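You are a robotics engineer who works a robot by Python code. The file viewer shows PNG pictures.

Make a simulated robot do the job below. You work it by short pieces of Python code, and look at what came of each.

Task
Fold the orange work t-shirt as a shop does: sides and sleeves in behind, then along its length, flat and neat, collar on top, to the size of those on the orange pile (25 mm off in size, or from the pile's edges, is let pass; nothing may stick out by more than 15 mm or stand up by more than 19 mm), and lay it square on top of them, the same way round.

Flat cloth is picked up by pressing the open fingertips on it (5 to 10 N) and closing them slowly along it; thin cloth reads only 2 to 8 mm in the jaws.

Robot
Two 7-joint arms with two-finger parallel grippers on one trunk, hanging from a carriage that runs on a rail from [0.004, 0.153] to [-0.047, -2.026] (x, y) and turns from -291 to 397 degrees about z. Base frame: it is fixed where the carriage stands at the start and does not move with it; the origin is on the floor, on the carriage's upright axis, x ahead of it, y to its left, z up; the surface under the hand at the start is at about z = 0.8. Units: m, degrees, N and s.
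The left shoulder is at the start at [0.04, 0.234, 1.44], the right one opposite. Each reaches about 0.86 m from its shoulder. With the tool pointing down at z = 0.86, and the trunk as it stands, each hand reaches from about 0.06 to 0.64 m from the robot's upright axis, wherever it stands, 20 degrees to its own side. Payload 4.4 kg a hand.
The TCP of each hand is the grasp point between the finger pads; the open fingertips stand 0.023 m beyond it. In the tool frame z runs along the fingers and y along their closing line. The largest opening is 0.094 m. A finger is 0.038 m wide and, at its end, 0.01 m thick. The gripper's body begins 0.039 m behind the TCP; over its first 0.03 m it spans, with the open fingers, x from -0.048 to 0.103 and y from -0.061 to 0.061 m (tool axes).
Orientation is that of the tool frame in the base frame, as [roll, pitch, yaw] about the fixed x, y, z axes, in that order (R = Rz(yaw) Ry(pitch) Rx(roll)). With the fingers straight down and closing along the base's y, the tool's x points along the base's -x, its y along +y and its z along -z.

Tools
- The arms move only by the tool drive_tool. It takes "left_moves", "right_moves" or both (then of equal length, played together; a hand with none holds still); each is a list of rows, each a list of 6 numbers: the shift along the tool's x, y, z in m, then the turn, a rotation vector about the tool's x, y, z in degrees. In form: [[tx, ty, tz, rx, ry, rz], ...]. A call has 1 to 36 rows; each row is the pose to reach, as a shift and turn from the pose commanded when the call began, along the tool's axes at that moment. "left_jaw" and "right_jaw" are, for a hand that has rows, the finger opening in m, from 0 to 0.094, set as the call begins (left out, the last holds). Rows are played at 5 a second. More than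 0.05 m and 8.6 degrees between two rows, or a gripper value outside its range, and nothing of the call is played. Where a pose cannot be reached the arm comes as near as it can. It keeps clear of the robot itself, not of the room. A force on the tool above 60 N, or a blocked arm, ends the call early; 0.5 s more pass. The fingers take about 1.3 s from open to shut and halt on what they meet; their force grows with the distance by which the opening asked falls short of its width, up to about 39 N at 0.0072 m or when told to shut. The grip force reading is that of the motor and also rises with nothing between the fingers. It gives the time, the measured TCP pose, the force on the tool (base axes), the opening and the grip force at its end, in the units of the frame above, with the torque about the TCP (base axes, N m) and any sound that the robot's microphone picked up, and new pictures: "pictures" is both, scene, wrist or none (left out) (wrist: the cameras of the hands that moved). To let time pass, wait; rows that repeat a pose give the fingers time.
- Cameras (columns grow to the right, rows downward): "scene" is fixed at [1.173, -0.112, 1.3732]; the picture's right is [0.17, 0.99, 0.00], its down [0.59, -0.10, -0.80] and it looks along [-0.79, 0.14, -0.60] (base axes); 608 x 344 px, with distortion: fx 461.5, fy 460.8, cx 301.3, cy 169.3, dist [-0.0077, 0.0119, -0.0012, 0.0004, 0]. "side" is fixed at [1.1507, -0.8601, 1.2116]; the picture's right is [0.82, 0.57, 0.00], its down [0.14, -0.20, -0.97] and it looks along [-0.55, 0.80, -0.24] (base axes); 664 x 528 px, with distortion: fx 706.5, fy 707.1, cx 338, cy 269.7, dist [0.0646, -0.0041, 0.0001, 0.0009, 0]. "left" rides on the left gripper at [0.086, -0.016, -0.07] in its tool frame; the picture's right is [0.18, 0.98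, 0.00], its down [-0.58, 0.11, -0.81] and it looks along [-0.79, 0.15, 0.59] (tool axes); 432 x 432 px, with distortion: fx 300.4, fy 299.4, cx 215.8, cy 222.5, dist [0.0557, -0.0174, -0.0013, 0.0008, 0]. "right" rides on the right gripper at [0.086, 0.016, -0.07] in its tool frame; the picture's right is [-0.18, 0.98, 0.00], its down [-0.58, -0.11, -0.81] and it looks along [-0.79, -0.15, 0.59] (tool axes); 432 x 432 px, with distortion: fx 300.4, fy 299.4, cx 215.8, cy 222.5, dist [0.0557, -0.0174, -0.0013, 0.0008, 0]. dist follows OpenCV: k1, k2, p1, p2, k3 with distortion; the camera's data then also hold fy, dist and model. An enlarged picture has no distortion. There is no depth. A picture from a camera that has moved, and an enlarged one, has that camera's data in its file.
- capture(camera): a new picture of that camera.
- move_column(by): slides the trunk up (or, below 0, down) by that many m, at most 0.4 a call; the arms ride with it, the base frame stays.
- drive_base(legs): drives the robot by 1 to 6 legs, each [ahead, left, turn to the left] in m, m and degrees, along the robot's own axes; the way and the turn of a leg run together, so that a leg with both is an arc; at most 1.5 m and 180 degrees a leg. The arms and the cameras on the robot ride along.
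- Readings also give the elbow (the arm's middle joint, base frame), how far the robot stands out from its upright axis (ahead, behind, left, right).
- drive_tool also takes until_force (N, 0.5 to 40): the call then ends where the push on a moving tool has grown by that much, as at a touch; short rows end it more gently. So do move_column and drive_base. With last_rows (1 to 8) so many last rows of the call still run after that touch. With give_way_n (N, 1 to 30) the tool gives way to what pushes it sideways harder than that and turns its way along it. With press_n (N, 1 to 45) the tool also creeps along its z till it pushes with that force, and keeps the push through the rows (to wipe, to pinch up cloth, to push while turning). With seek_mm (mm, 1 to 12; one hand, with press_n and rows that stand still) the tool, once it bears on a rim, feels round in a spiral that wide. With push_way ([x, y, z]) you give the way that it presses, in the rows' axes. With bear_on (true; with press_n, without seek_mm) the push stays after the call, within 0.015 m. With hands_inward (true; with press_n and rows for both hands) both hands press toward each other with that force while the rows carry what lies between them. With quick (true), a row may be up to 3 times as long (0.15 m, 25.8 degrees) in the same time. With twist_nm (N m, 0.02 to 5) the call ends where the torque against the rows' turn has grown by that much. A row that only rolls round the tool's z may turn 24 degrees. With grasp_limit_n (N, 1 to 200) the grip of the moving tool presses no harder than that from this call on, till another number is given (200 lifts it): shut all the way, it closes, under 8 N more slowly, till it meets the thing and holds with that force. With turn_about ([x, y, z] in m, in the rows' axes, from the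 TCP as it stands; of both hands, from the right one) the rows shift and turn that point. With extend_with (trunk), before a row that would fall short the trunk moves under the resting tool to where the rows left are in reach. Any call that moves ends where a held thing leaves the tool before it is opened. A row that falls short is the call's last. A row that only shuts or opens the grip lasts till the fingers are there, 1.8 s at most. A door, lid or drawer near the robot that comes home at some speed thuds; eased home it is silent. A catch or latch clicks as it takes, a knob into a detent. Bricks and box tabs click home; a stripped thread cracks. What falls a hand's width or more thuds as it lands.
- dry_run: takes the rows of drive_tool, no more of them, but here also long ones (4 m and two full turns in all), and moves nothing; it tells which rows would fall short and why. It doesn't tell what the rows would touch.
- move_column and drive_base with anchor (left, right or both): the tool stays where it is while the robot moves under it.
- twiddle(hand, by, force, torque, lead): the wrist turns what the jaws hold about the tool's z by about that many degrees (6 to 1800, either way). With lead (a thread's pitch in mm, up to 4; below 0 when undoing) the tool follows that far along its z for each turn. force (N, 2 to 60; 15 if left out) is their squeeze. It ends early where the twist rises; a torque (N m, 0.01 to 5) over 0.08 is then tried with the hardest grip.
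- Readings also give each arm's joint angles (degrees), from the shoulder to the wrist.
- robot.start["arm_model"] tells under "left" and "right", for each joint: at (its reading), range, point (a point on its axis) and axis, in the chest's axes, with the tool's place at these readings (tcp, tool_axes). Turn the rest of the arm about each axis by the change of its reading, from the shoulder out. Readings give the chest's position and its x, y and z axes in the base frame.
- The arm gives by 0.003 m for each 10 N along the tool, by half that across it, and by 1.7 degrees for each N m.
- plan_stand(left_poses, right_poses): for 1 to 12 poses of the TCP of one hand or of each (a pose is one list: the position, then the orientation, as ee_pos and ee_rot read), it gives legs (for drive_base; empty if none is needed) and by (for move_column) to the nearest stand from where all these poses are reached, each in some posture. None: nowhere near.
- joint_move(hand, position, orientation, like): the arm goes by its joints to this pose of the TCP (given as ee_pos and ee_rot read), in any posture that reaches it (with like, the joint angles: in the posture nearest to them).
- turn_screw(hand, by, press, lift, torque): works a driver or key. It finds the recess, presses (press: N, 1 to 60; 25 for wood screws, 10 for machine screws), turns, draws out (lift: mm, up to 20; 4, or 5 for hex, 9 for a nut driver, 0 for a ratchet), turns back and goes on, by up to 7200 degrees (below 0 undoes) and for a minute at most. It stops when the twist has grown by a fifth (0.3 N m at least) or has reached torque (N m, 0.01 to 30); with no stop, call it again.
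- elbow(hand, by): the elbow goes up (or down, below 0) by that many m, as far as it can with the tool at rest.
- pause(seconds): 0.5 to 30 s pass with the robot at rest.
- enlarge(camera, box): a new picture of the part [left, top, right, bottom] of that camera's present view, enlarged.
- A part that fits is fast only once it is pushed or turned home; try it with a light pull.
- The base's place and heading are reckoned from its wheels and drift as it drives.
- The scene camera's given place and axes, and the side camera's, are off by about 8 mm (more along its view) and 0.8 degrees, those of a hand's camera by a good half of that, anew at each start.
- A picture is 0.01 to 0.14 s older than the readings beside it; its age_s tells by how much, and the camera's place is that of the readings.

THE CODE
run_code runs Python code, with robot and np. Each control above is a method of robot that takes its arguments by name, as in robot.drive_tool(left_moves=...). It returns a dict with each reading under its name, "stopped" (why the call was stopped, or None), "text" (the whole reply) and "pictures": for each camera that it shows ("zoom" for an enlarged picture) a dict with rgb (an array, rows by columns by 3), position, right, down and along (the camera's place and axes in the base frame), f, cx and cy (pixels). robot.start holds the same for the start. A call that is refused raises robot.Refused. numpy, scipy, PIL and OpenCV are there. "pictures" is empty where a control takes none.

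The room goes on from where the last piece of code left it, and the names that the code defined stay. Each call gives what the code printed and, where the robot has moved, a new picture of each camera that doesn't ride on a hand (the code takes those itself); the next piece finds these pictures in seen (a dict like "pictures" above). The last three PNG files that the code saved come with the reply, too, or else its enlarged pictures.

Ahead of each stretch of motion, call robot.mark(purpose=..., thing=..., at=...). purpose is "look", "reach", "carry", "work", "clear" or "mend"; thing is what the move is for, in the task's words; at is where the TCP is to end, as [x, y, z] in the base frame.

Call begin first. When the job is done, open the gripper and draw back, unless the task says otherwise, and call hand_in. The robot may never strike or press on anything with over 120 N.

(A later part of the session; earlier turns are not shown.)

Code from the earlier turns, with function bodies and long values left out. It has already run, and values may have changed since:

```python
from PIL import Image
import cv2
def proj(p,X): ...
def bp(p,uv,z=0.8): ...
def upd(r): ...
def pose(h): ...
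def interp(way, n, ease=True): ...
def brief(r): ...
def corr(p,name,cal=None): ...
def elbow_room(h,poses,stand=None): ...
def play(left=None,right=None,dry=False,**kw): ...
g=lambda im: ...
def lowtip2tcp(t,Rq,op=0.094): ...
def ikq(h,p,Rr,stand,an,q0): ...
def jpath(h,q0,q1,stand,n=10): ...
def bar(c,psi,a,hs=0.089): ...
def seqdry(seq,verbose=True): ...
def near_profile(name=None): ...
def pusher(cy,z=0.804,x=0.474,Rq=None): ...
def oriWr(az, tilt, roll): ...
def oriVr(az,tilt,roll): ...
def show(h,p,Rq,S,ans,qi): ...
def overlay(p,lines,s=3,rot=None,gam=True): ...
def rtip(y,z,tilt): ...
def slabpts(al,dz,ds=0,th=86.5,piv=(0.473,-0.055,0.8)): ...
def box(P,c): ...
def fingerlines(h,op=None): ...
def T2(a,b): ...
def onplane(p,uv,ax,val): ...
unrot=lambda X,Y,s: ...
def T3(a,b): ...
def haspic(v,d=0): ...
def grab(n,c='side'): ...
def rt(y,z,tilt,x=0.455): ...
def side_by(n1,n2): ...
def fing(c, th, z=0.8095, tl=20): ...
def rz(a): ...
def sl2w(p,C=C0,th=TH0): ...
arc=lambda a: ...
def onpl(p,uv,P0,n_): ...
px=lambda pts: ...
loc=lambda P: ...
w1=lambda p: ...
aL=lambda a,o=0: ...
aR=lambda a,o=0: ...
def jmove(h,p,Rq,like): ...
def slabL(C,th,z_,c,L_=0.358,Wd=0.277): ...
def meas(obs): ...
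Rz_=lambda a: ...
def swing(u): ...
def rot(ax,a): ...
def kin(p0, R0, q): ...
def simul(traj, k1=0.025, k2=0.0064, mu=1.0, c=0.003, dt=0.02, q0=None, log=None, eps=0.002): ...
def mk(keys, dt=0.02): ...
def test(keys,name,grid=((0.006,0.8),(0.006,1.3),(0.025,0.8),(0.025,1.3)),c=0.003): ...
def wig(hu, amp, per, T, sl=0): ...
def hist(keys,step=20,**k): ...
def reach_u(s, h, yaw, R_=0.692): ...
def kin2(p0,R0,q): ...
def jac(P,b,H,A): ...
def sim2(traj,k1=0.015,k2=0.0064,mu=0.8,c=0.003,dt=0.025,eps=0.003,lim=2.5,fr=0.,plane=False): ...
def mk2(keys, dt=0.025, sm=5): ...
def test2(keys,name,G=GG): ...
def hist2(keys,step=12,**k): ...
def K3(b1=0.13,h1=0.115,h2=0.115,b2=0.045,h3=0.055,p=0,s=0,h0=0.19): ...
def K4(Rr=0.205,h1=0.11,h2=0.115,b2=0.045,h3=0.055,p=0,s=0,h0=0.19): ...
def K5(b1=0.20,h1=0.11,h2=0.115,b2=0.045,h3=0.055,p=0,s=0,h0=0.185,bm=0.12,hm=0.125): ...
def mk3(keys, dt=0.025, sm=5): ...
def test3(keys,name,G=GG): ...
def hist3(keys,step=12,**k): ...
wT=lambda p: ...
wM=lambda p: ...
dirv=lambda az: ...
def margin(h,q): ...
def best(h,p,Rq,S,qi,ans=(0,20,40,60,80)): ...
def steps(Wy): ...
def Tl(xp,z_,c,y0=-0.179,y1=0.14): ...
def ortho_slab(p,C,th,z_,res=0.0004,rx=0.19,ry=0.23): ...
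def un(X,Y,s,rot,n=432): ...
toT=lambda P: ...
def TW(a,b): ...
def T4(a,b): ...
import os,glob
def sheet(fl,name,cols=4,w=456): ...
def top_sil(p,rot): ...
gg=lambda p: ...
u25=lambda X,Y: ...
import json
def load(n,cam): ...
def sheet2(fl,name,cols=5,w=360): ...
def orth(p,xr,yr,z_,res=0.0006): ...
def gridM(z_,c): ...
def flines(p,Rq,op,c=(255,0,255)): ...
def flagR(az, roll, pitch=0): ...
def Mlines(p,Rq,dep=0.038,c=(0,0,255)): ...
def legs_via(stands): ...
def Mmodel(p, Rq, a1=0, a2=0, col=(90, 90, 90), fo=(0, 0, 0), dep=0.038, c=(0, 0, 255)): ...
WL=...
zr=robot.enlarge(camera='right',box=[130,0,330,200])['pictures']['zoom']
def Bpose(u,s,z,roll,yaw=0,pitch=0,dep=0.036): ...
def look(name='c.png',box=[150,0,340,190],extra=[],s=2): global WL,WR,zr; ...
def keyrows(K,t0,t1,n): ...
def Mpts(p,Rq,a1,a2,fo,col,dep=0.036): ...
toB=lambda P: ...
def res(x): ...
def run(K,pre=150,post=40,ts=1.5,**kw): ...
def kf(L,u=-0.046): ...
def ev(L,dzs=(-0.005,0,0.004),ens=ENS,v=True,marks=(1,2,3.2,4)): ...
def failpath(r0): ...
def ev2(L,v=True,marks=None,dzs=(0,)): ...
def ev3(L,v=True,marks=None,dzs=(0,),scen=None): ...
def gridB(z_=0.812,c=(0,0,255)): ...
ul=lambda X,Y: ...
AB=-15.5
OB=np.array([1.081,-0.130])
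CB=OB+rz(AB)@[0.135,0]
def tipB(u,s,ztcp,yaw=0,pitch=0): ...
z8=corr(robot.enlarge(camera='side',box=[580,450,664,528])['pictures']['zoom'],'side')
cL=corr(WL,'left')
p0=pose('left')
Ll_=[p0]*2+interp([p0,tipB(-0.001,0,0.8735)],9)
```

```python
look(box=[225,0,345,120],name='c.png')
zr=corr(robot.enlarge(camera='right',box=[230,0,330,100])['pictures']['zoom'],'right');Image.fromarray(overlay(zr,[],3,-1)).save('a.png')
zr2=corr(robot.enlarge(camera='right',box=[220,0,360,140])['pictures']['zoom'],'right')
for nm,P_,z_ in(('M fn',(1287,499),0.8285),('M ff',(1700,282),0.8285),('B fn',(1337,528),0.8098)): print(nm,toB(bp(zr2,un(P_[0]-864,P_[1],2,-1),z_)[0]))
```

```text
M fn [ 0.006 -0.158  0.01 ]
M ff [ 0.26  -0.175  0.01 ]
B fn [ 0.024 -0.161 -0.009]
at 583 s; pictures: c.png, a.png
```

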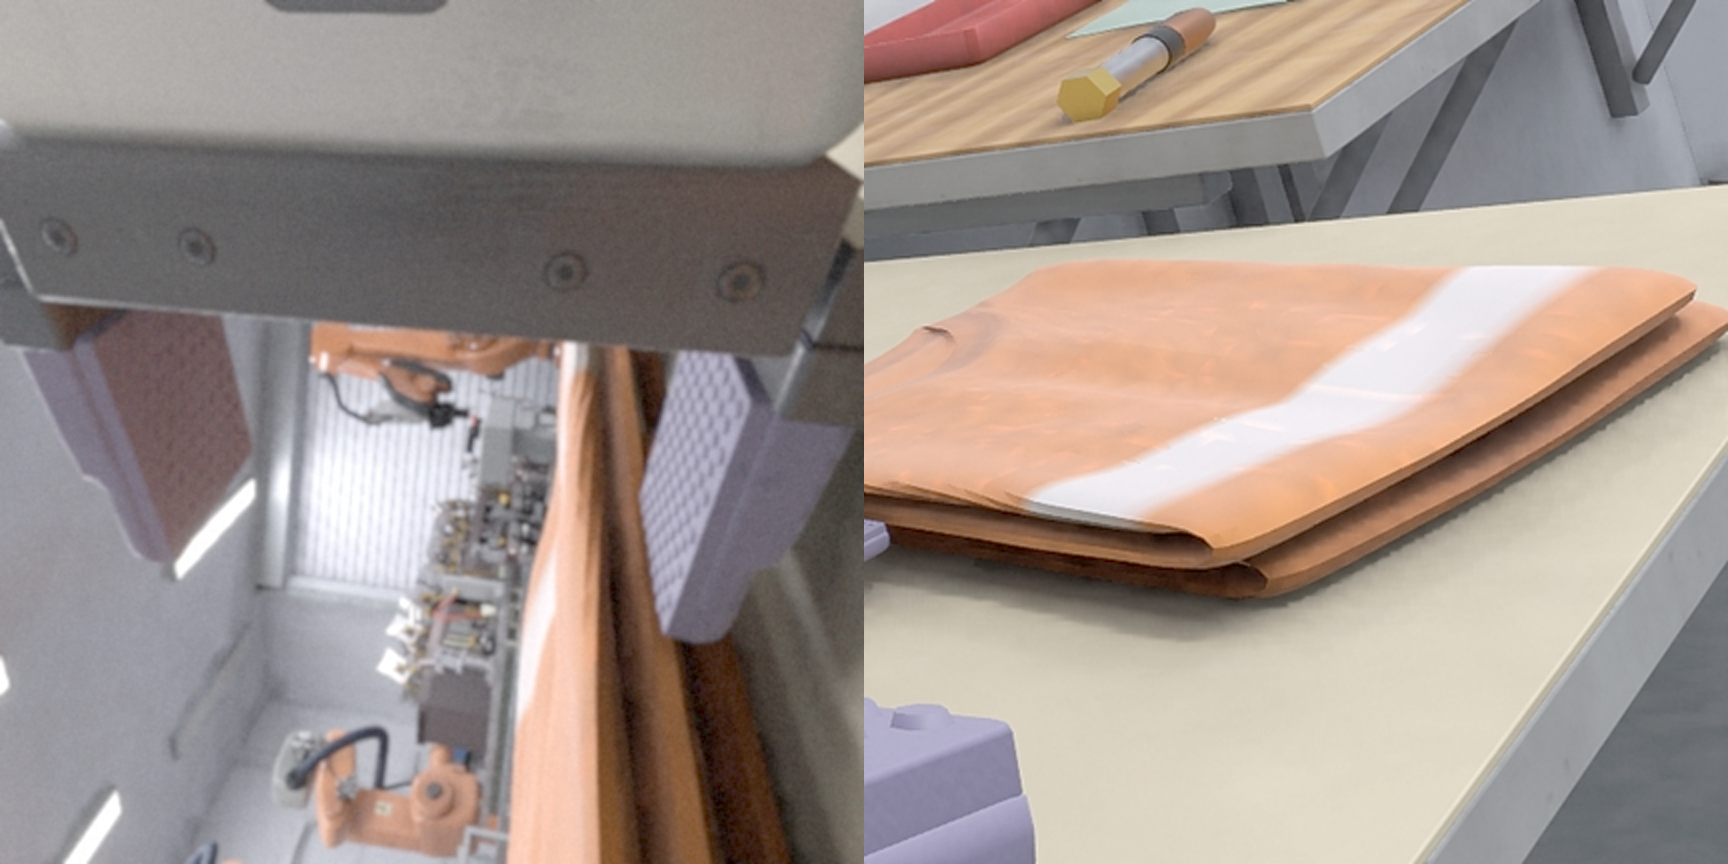

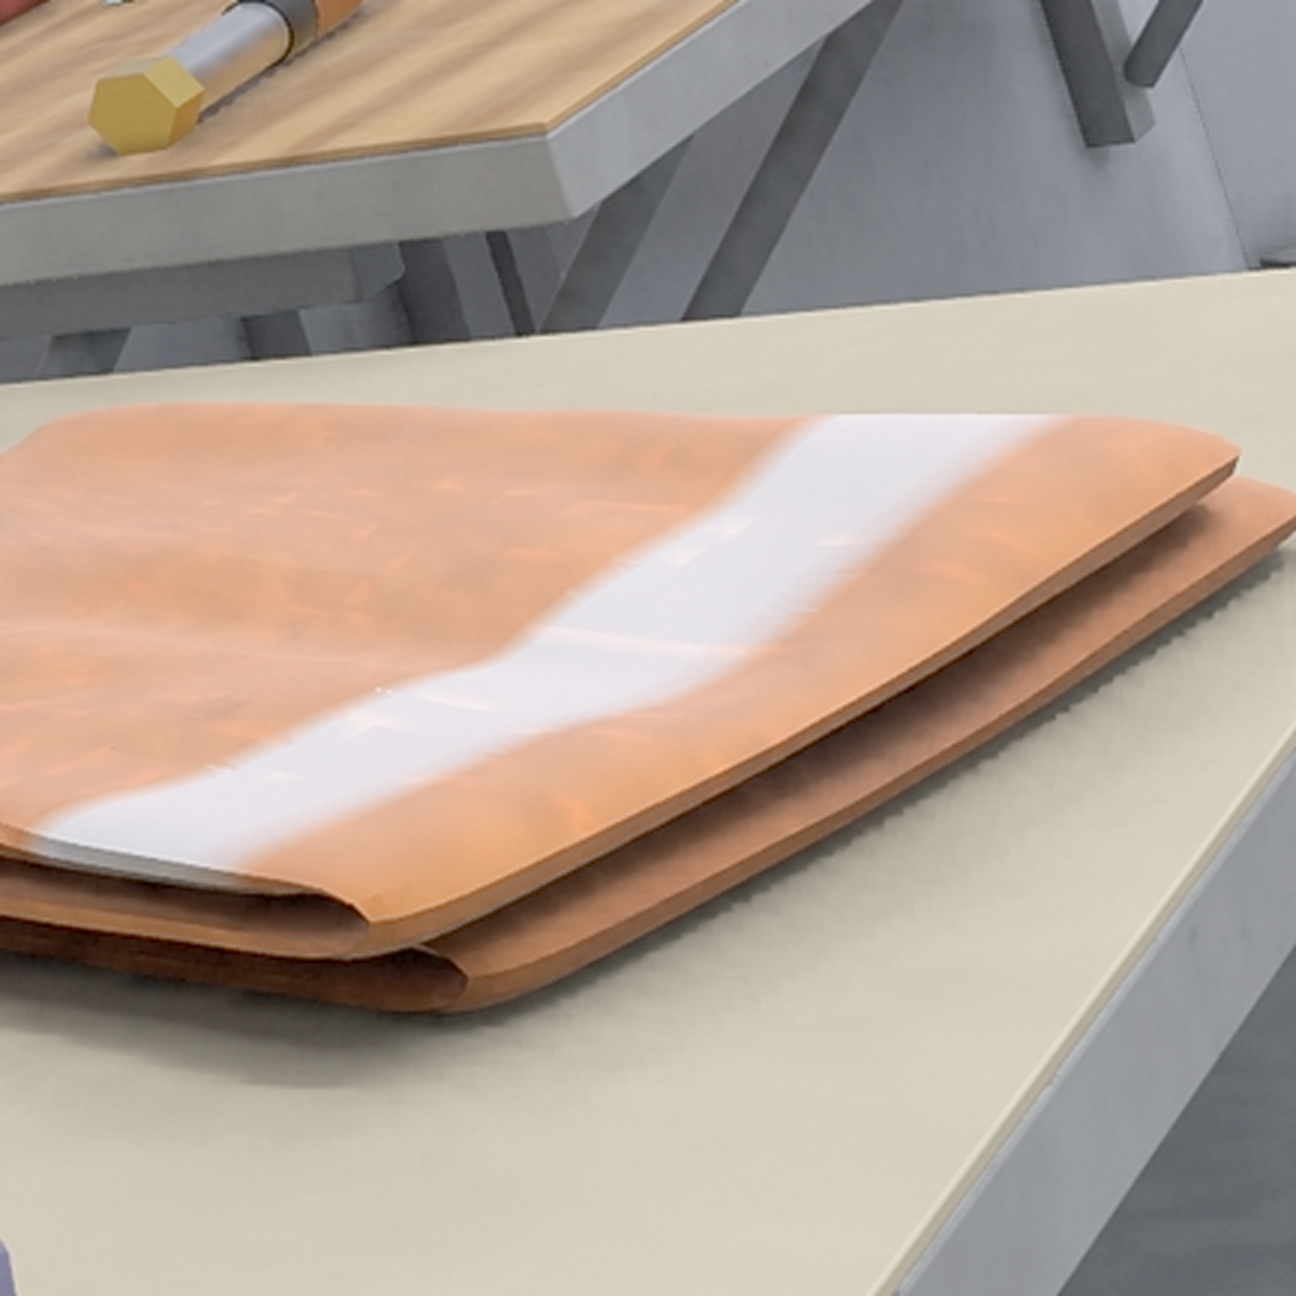

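```python
fl=[f for f in sorted(glob.glob('pics/*.png')) if 440<=int(os.path.basename(f)[:3])<=480];print([os.path.basename(f) for f in fl])
for f in fl:
    if 'left' in f:
        p=json.load(open(f[:-4]+'.json'));Rc=np.array([p['right'],p['down'],p['along']]).T;Ct=np.array([[0.18,0.98,0],[-0.58,0.11,-0.81],[-0.79,0.15,0.59]]).T
        Rt=Rc@np.linalg.inv(Ct);print(os.path.basename(f),'z',Rt[:,2].round(2),'tcp',(np.array(p['position'])-Rt@[0.086,-0.016,-0.07]).round(3))
ims=[cv2.resize(g(load(n_,'scene')['rgb'])[60:280,230:500],None,fx=3,fy=3,interpolation=cv2.INTER_CUBIC) for n_ in('472','475')]
Image.fromarray(np.hstack(ims)).save('a.png')
```

```text
['441_left.png', '442_left.png', '443_zoom.png', '444_scene.png', '444_side.png', '445_left.png', '446_zoom.png', '447_scene.png', '447_side.png', '448_zoom.png', '449_left.png', '450_side.png', '452_left.png', '453_zoom.png', '454_right.png', '455_scene.png', '455_side.png', '456_left.png', '457_zoom.png', '458_scene.png', '458_side.png', '460_left.png', '462_left.png', '463_scene.png', '463_side.png', '464_scene.png', '465_scene.png', '466_side.png', '467_scene.png', '467_side.png', '469_scene.png', '469_side.png', '470_left.png', '471_zoom.png', '472_scene.png', '472_side.png', '475_scene.png', '476_side.png', '477_zoom.png', '478_scene.png', '478_side.png', '480_scene.png', '480_side.png']
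441_left.png z [ 0.94 -0.32 -0.09] tcp [ 1.065 -0.112  0.864]
442_left.png z [ 0.94 -0.32 -0.09] tcp [ 1.064 -0.113  0.863]
445_left.png z [ 0.94 -0.33  0.01] tcp [ 1.027 -0.1    0.913]
449_left.png z [ 0.94 -0.33  0.01] tcp [ 1.027 -0.1    0.913]
452_left.png z [ 0.94 -0.33  0.01] tcp [ 1.027 -0.1    0.913]
456_left.png z [ 0.94 -0.33  0.01] tcp [ 1.044 -0.047  0.913]
460_left.png z [ 0.94 -0.33  0.01] tcp [ 1.045 -0.048  1.162]
462_left.png z [ 0.98 -0.18  0.  ] tcp [0.742 0.    1.079]
470_left.png z [ 0.99 -0.   -0.15] tcp [0.346 0.107 0.866]
at 583 s; pictures: a.png
```

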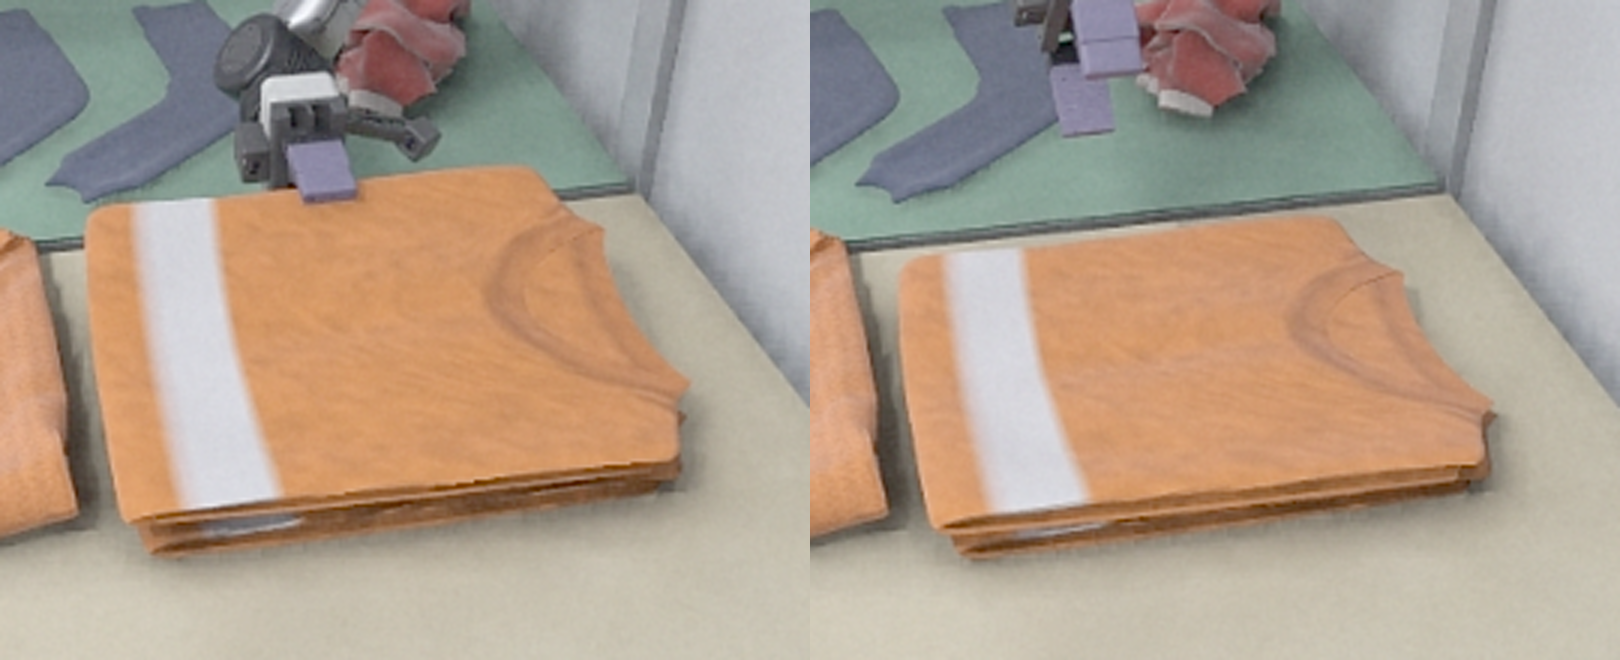

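```python
zr=corr(robot.enlarge(camera='right',box=[255,40,345,130])['pictures']['zoom'],'right')
fB=lambda u,s,z:np.r_[OB+rz(AB)@[u,s],z]
L=[(fB(0,-0.18,z_),fB(0,0.18,z_),(0,255,0)) for z_ in(0.8235,)]+[(fB(0.02,-0.18,0.8048),fB(0.02,0.18,0.8048),(0,0,255))]
gg2=lambda p:dict(p,rgb=(255*(p['rgb']/255.)**0.6).astype(np.uint8))
Image.fromarray(overlay(gg2(zr),L+fingerlines('left'),3,-1,gam=False)).save('a.png')
zl=corr(robot.enlarge(camera='left',box=[20,0,200,280])['pictures']['zoom'],'left');Image.fromarray(overlay(gg2(zl),L+fingerlines('left'),3,1,gam=False)).save('b.png')
```

```text
at 583 s; pictures: a.png, b.png
```

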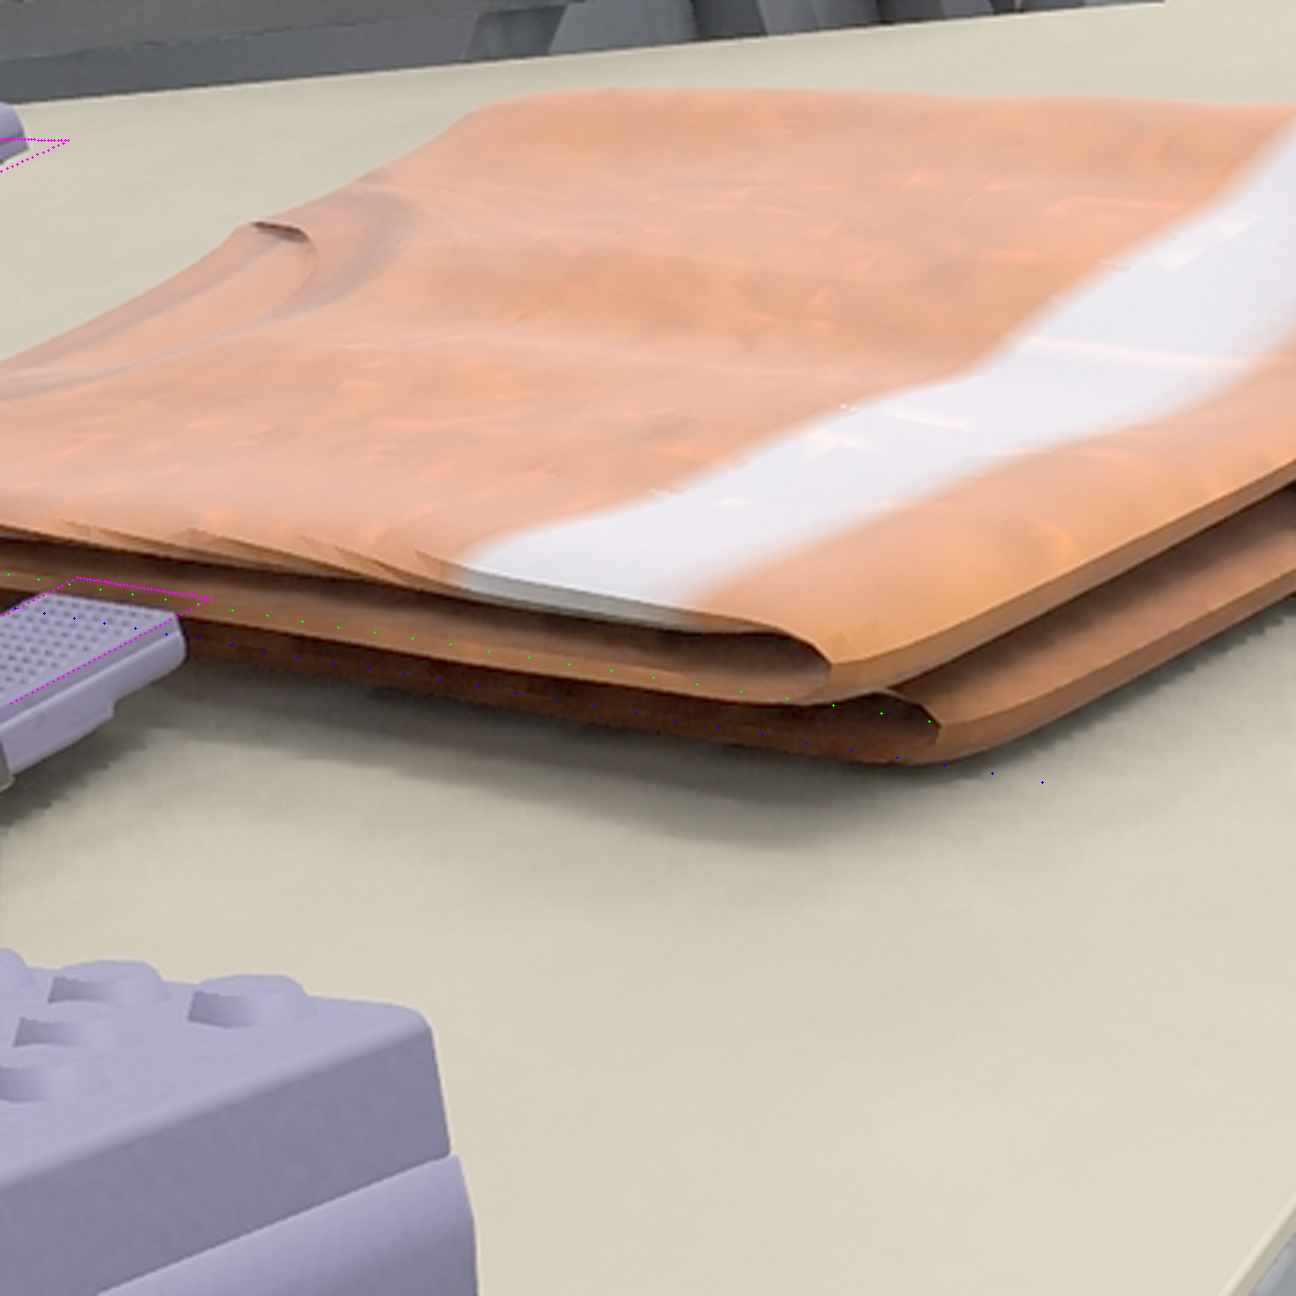

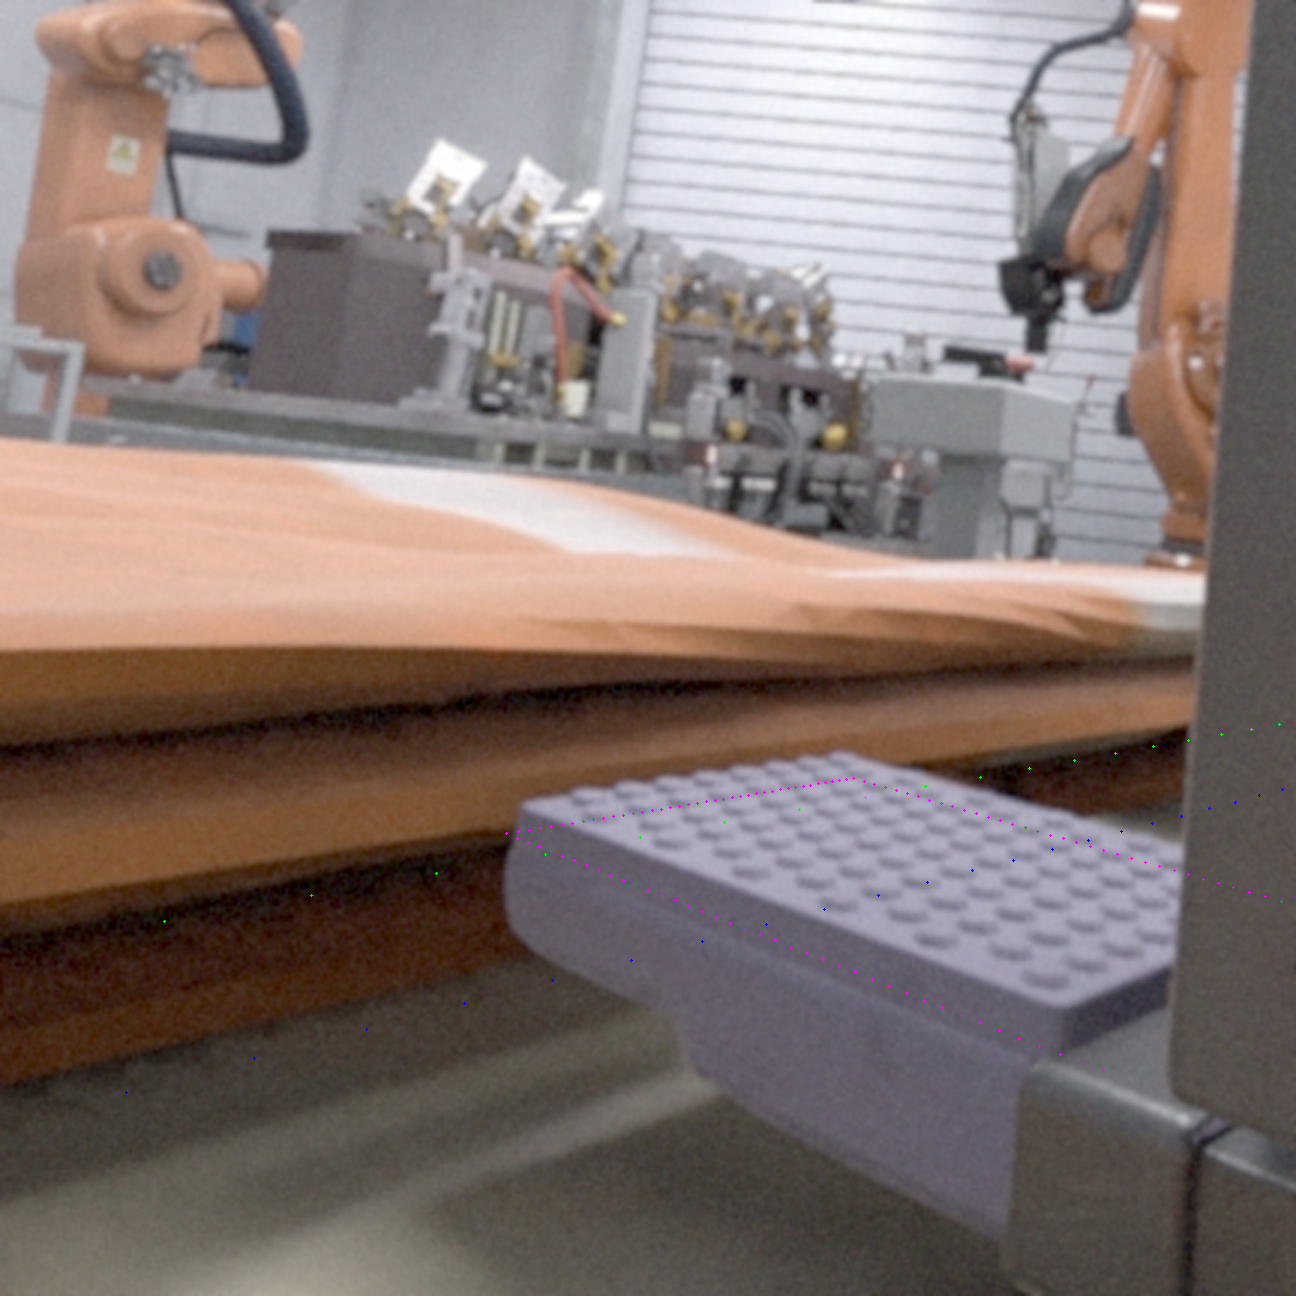

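```python
for nm,P_,z_ in(('M apex',(832,663),0.8305),('B apex',(941,727),0.8118),('M bot',(800,704),0.8195),('B bot',(905,765),0.8008),('M low',(400,655),0.8197),('B low',(500,715),0.801),('M low',(200,622),0.8197),('B low',(250,672),0.801),('M foldedge',(1280,490),0.824),('B foldedge',(1280,595),0.8053)):
    print(nm,toB(bp(zr,un(*P_,3,-1),z_)[0]))
print(np.round(proj(zr,fB(0,-0.16,0.83)[None])*3),np.round(proj(zr,fB(0,-0.16,0.8113)[None])*3),np.round(proj(zr,fB(0.01,-0.16,0.83)[None])*3),np.round(proj(zr,fB(0,-0.17,0.83)[None])*3))
```

```text
M apex [ 0.001 -0.163  0.012]
B apex [ 0.02  -0.163 -0.007]
M bot [ 0.006 -0.149  0.001]
B bot [ 0.025 -0.149 -0.018]
M low [-0.    -0.065  0.001]
B low [ 0.018 -0.066 -0.018]
M low [ 0.    -0.013  0.001]
B low [ 0.017 -0.002 -0.018]
M foldedge [ 0.1   -0.176  0.005]
B foldedge [ 0.098 -0.171 -0.013]
[[666. 480.]] [[773. 447.]] [[643. 441.]] [[674. 429.]]
at 583 s; pictures: none, as the robot has not moved
```

```python
def lowB(u,s,ztcp,yaw,pitch,op=0.094):
    Rq=flagR(AB+yaw,0,pitch);d=Rq.apply([0,-op/2,0.023]);assert d[2]<0
    return (np.r_[OB+rz(AB)@[u,s]-d[:2],ztcp],Rq)
way=[lowB(-0.010,-0.005,0.872,1,-1),lowB(-0.012,-0.034,0.861,7.5,-8),lowB(0.012,-0.034,0.861,7.5,-8)]
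pe=way[-1];print('pad top',pe[0]+pe[1].apply([0,-0.047,0.023]),'finger bottom',pe[0]+pe[1].apply([0,-0.057,0.023]),pe[0]+pe[1].apply([0,-0.062,0.0]),'body',pe[0]+pe[1].apply([0,-0.061,-0.039]))
way=[(p+[0,0,0.003],R_) for p,R_ in way];pe=way[-1];print('pad top',pe[0]+pe[1].apply([0,-0.047,0.023]),'pad top at M face',pe[0]+pe[1].apply([0,-0.047,0.010]))
fin=(pe[0]+np.r_[rz(AB)@[0.016,0],0],pe[1])
print(elbow_room('left',[pe]),elbow_room('left',[fin]))
Ll_=interp([pose('left')]+way,12);play(Ll_+[fin],None,dry=True)
```

```text
pad top [ 1.08347746 -0.1659703   0.81125642] finger bottom [ 1.08209927 -0.1657766   0.80135374] [ 1.05885567 -0.16250993  0.79960338] body [ 1.02074889 -0.15715437  0.8060214 ]
pad top [ 1.08347746 -0.1659703   0.81425642] pad top at M face [ 1.07072926 -0.16417865  0.81606567]
reach max 0.686, elbow y max -0.040, z min 0.867 reach max 0.702, elbow y max -0.098, z min 0.923
every row is in reach
at 583 s; pictures: scene, side
```

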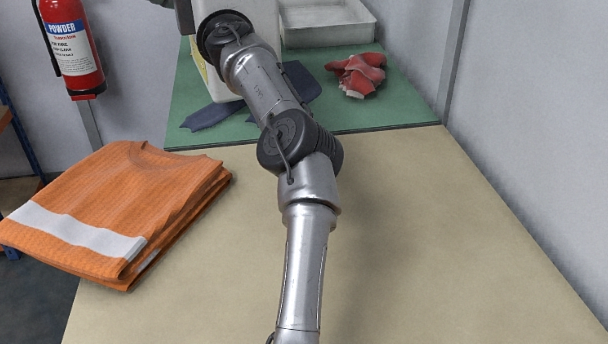

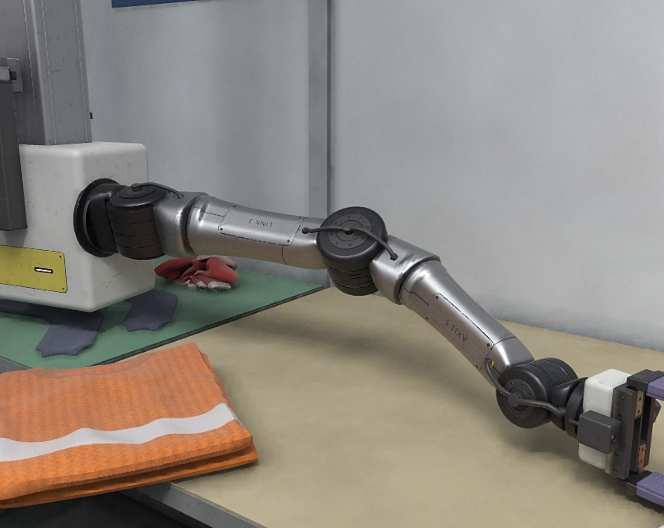

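```python
robot.mark(purpose='mend',thing='second shirt of the orange pile',at=[float(v) for v in pe[0]])
r=play(Ll_,None);print(toB(pose('left')[0]))
look(box=[250,30,350,130])
```

```text
stopped: None t 586.1
left [1.0673, -0.1642, 0.8644] [98.0, 0.3, 82.1] F [-3.2, -2.2, 0.7] open 0.094 grip 0.0 q [70.5, 88.2, -105.5, 35.6, -11.2, -17.8, 44.1] elb [0.609, -0.053, 0.984]
right [0.43, -0.5804, 1.1297] [-103.9, -0.2, -93.1] F [0.2, -0.3, 2.9] open 0.094 grip 0.1 q [112.1, -15.7, -96.8, 51.0, 144.0, -20.2, -120.6] elb [-0.036, -0.47, 1.134]
base [-0.0066, -0.0921, -79.1] chest [-0.0024, -0.0898, 1.0056]
[-0.004 -0.037  0.046]
at 586 s; pictures: scene, side, c.png
```

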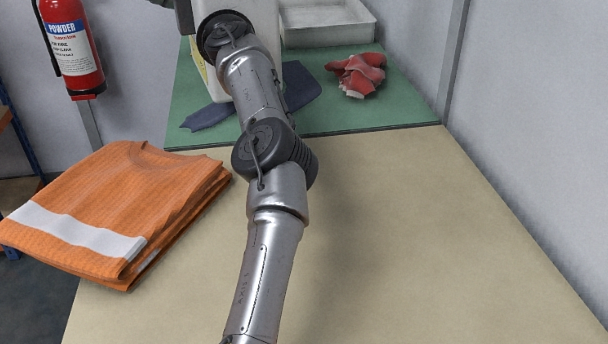

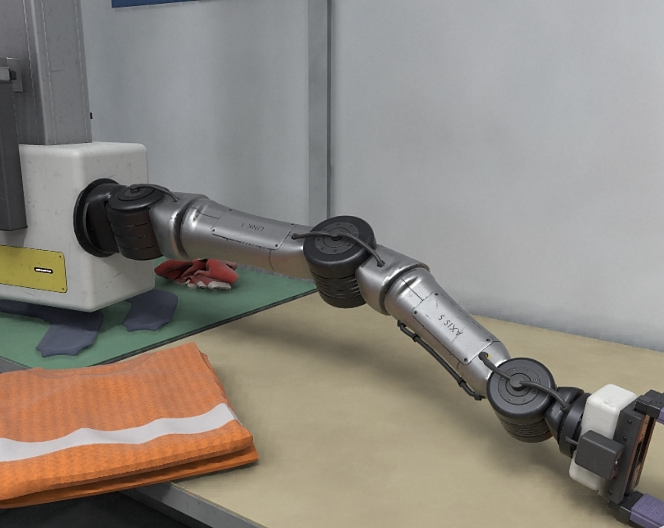

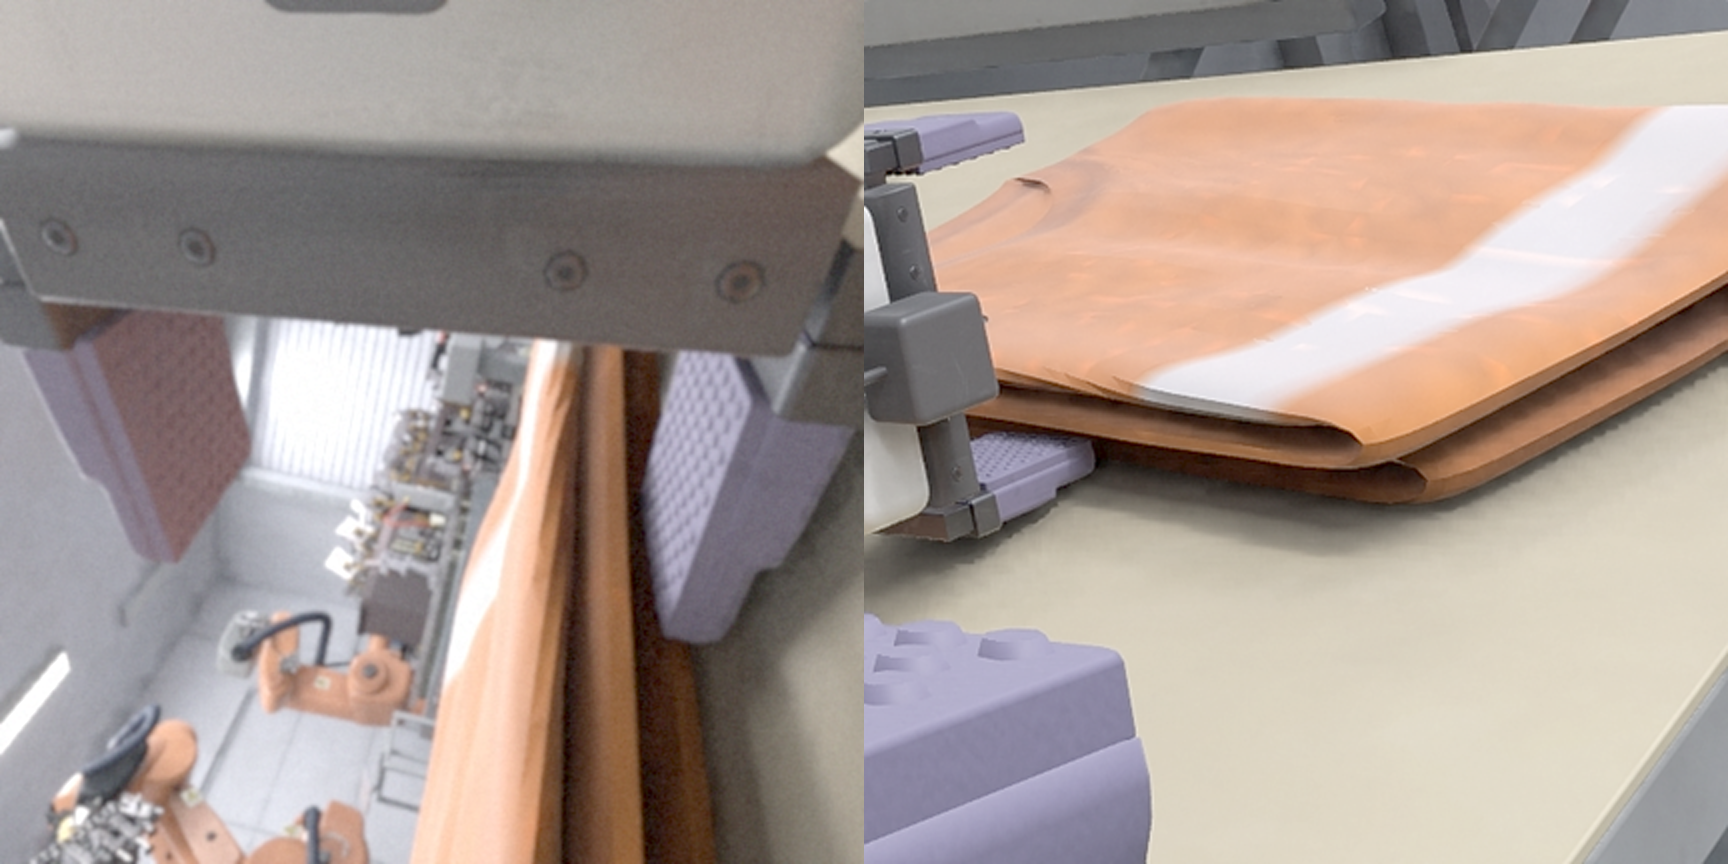

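```python
r=upd(robot.drive_tool(left_moves=[[0,0,0,0,0,0]],left_jaw=0.0,grasp_limit_n=20));brief(r)
if 0.016<r['left_opening']<0.023:
    p0=pose('left');fin=(p0[0]+np.r_[rz(AB)@[0.014,0],0],p0[1])
    robot.mark(purpose='mend',thing='second shirt of the orange pile',at=[float(v) for v in fin[0]])
    Ll_=interp([p0,fin],6)
    if play(Ll_,None,dry=True): r=play(Ll_,None)
print(toB(pose('left')[0]));look(box=[235,0,365,130])
```

```text
stopped: None t 589.6
left [1.0673, -0.1636, 0.8648] [98.0, 0.2, 82.0] F [-2.7, -2.6, 0.8] open 0.0208 grip 17.8 q [70.5, 88.3, -105.3, 35.7, -11.0, -17.8, 43.6] elb [0.609, -0.052, 0.984]
right [0.43, -0.5801, 1.1296] [-103.9, -0.1, -93.0] F [0.2, -0.3, 2.9] open 0.094 grip 0.0 q [112.1, -15.7, -96.8, 51.0, 144.0, -20.2, -120.6] elb [-0.036, -0.47, 1.134]
base [-0.0066, -0.0921, -79.1] chest [-0.0024, -0.0895, 1.0056]
every row is in reach
stopped: None t 591.1
left [1.081, -0.167, 0.864] [98.1, 0.1, 82.1] F [-2.8, -2.7, 0.5] open 0.0206 grip 17.8 q [65.2, 81.4, -104.7, 21.1, -17.7, -10.4, 55.4] elb [0.608, -0.092, 0.962]
right [0.4298, -0.5801, 1.1295] [-103.9, -0.2, -93.1] F [0.4, -0.4, 2.6] open 0.094 grip 0.1 q [112.1, -15.7, -96.8, 51.0, 144.0, -20.2, -120.6] elb [-0.036, -0.47, 1.134]
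base [-0.0066, -0.092, -79.1] chest [-0.0026, -0.0895, 1.0055]
[ 0.01  -0.036  0.045]
at 591 s; pictures: scene, side, c.png
```

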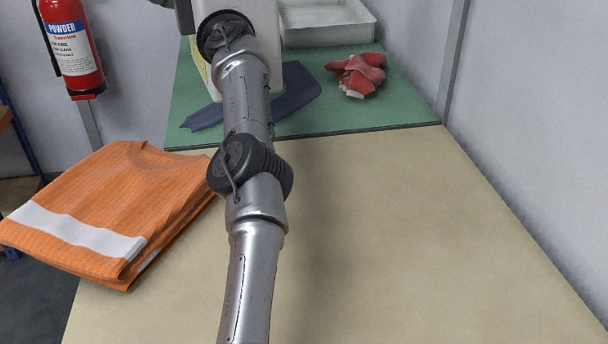

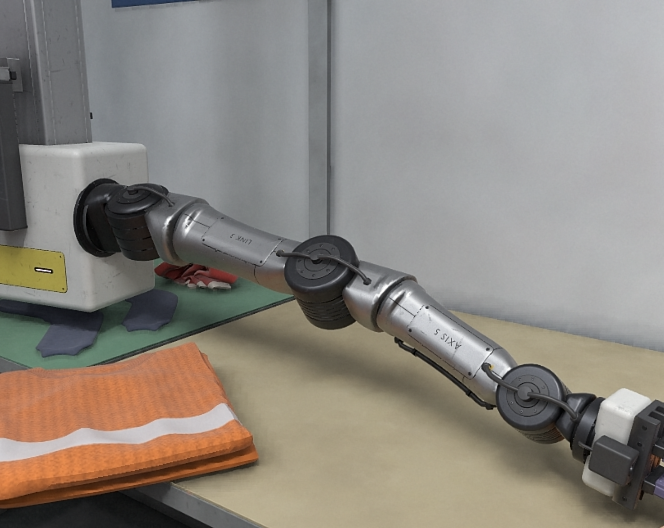

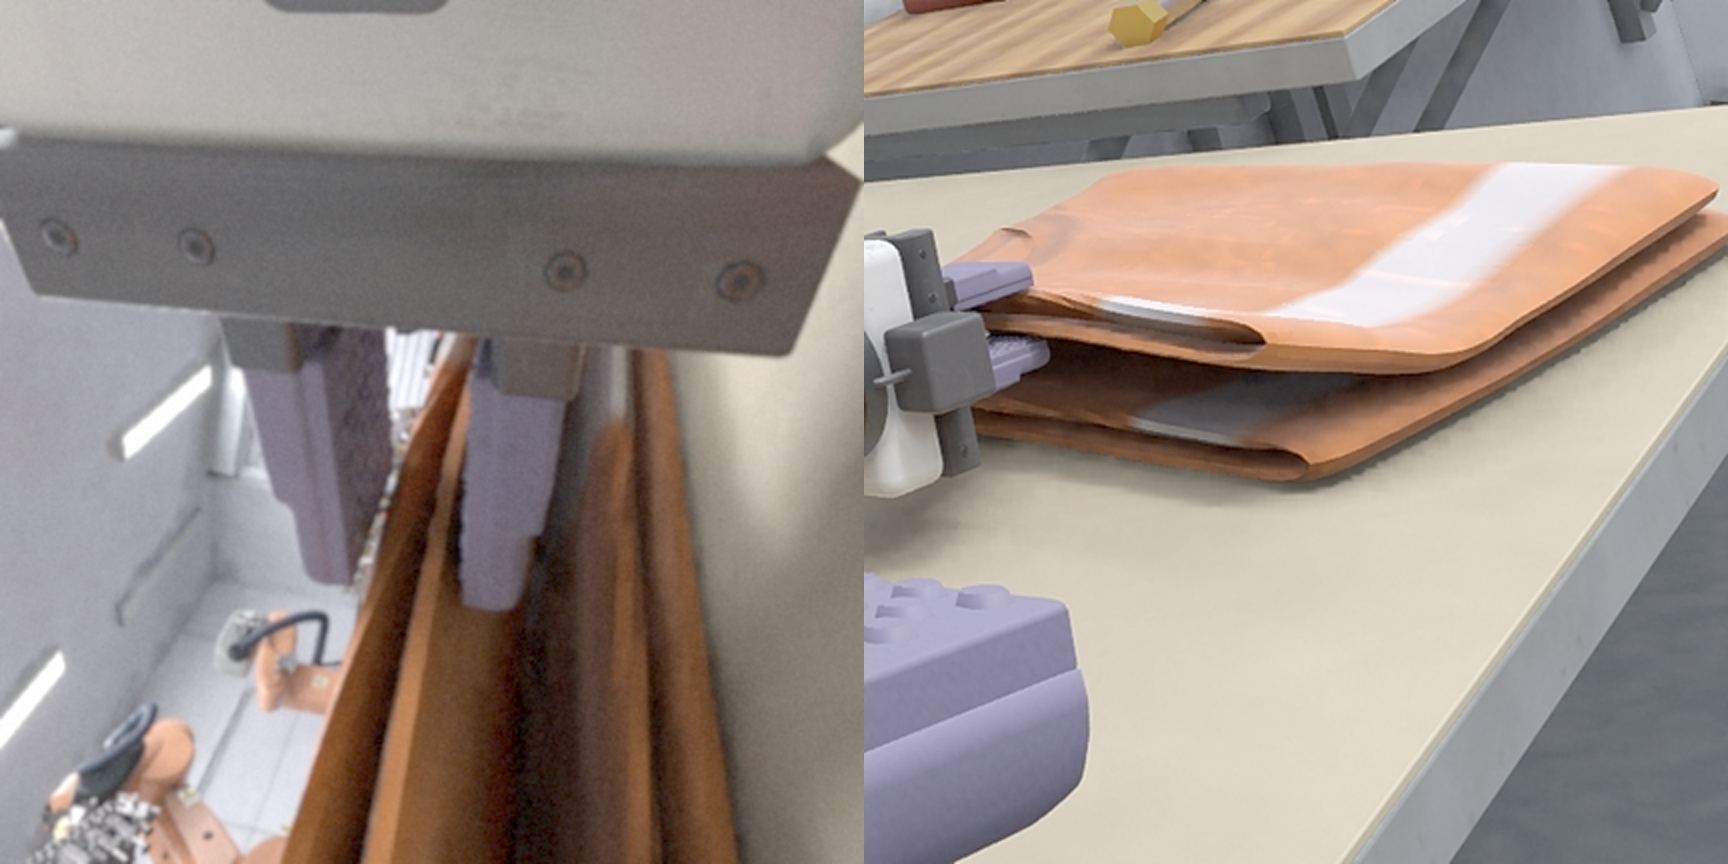

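```python
for nm,P_,z_ in(('B apex',(1309,463),0.8118),('M ff',(1718,191),0.8285)): print(nm,toB(bp(zr,un(P_[0]-864,P_[1],2,-1),z_)[0]))
z9=corr(robot.enlarge(camera='right',box=[240,0,312,72])['pictures']['zoom'],'right');Image.fromarray(overlay(z9,[],2,-1)).save('a.png');print(elbow_room('left',[pose('left')]))
```

```text
B apex [ 0.026 -0.161 -0.007]
M ff [ 0.278 -0.174  0.01 ]
reach max 0.700, elbow y max -0.084, z min 0.910
at 591 s; pictures: a.png
```

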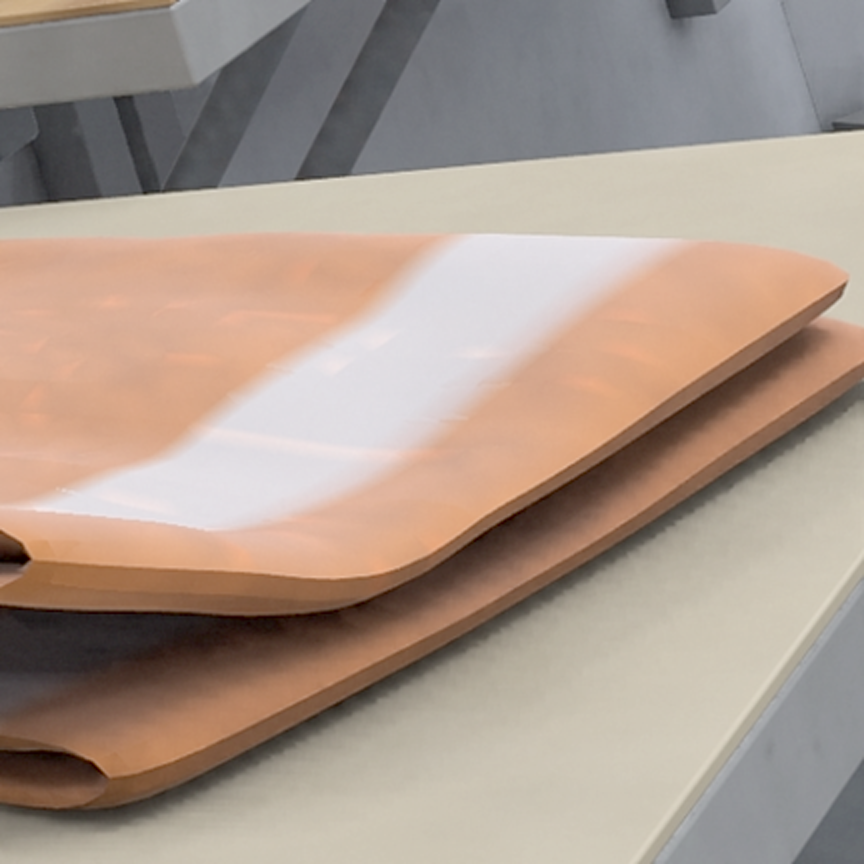

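```python
p0=pose('left');back=np.r_[rz(AB)@[-1,0],0]
Ll_=[p0]*3+interp([p0,(p0[0]+0.03*back,p0[1]),(p0[0]+0.08*back+[0,0,0.03],flagR(AB+5,0,-6))],9)
if play(Ll_,None,dry=True):
    robot.mark(purpose='clear',thing='second shirt of the orange pile',at=[float(v) for v in Ll_[-1][0]])
    r=play(Ll_,None,left_jaw=0.048,grasp_limit_n=200)
    look(box=[225,0,365,140])
```

```text
every row is in reach
stopped: None t 594.6
left [1.0044, -0.1461, 0.8943] [96.1, 0.2, 79.6] F [-2.8, -2.2, 0.5] open 0.0476 grip 0.0 q [77.5, 105.5, -100.8, 67.1, -10.0, -30.4, 29.1] elb [0.585, 0.051, 1.014]
right [0.4299, -0.5803, 1.1295] [-103.9, -0.1, -93.1] F [0.4, -0.7, 2.8] open 0.094 grip 0.1 q [112.0, -15.7, -96.4, 50.9, 143.3, -20.4, -120.2] elb [-0.036, -0.4699, 1.133]
base [-0.0066, -0.0921, -79.1] chest [-0.0024, -0.0896, 1.0048]
at 595 s; pictures: scene, side, c.png
```

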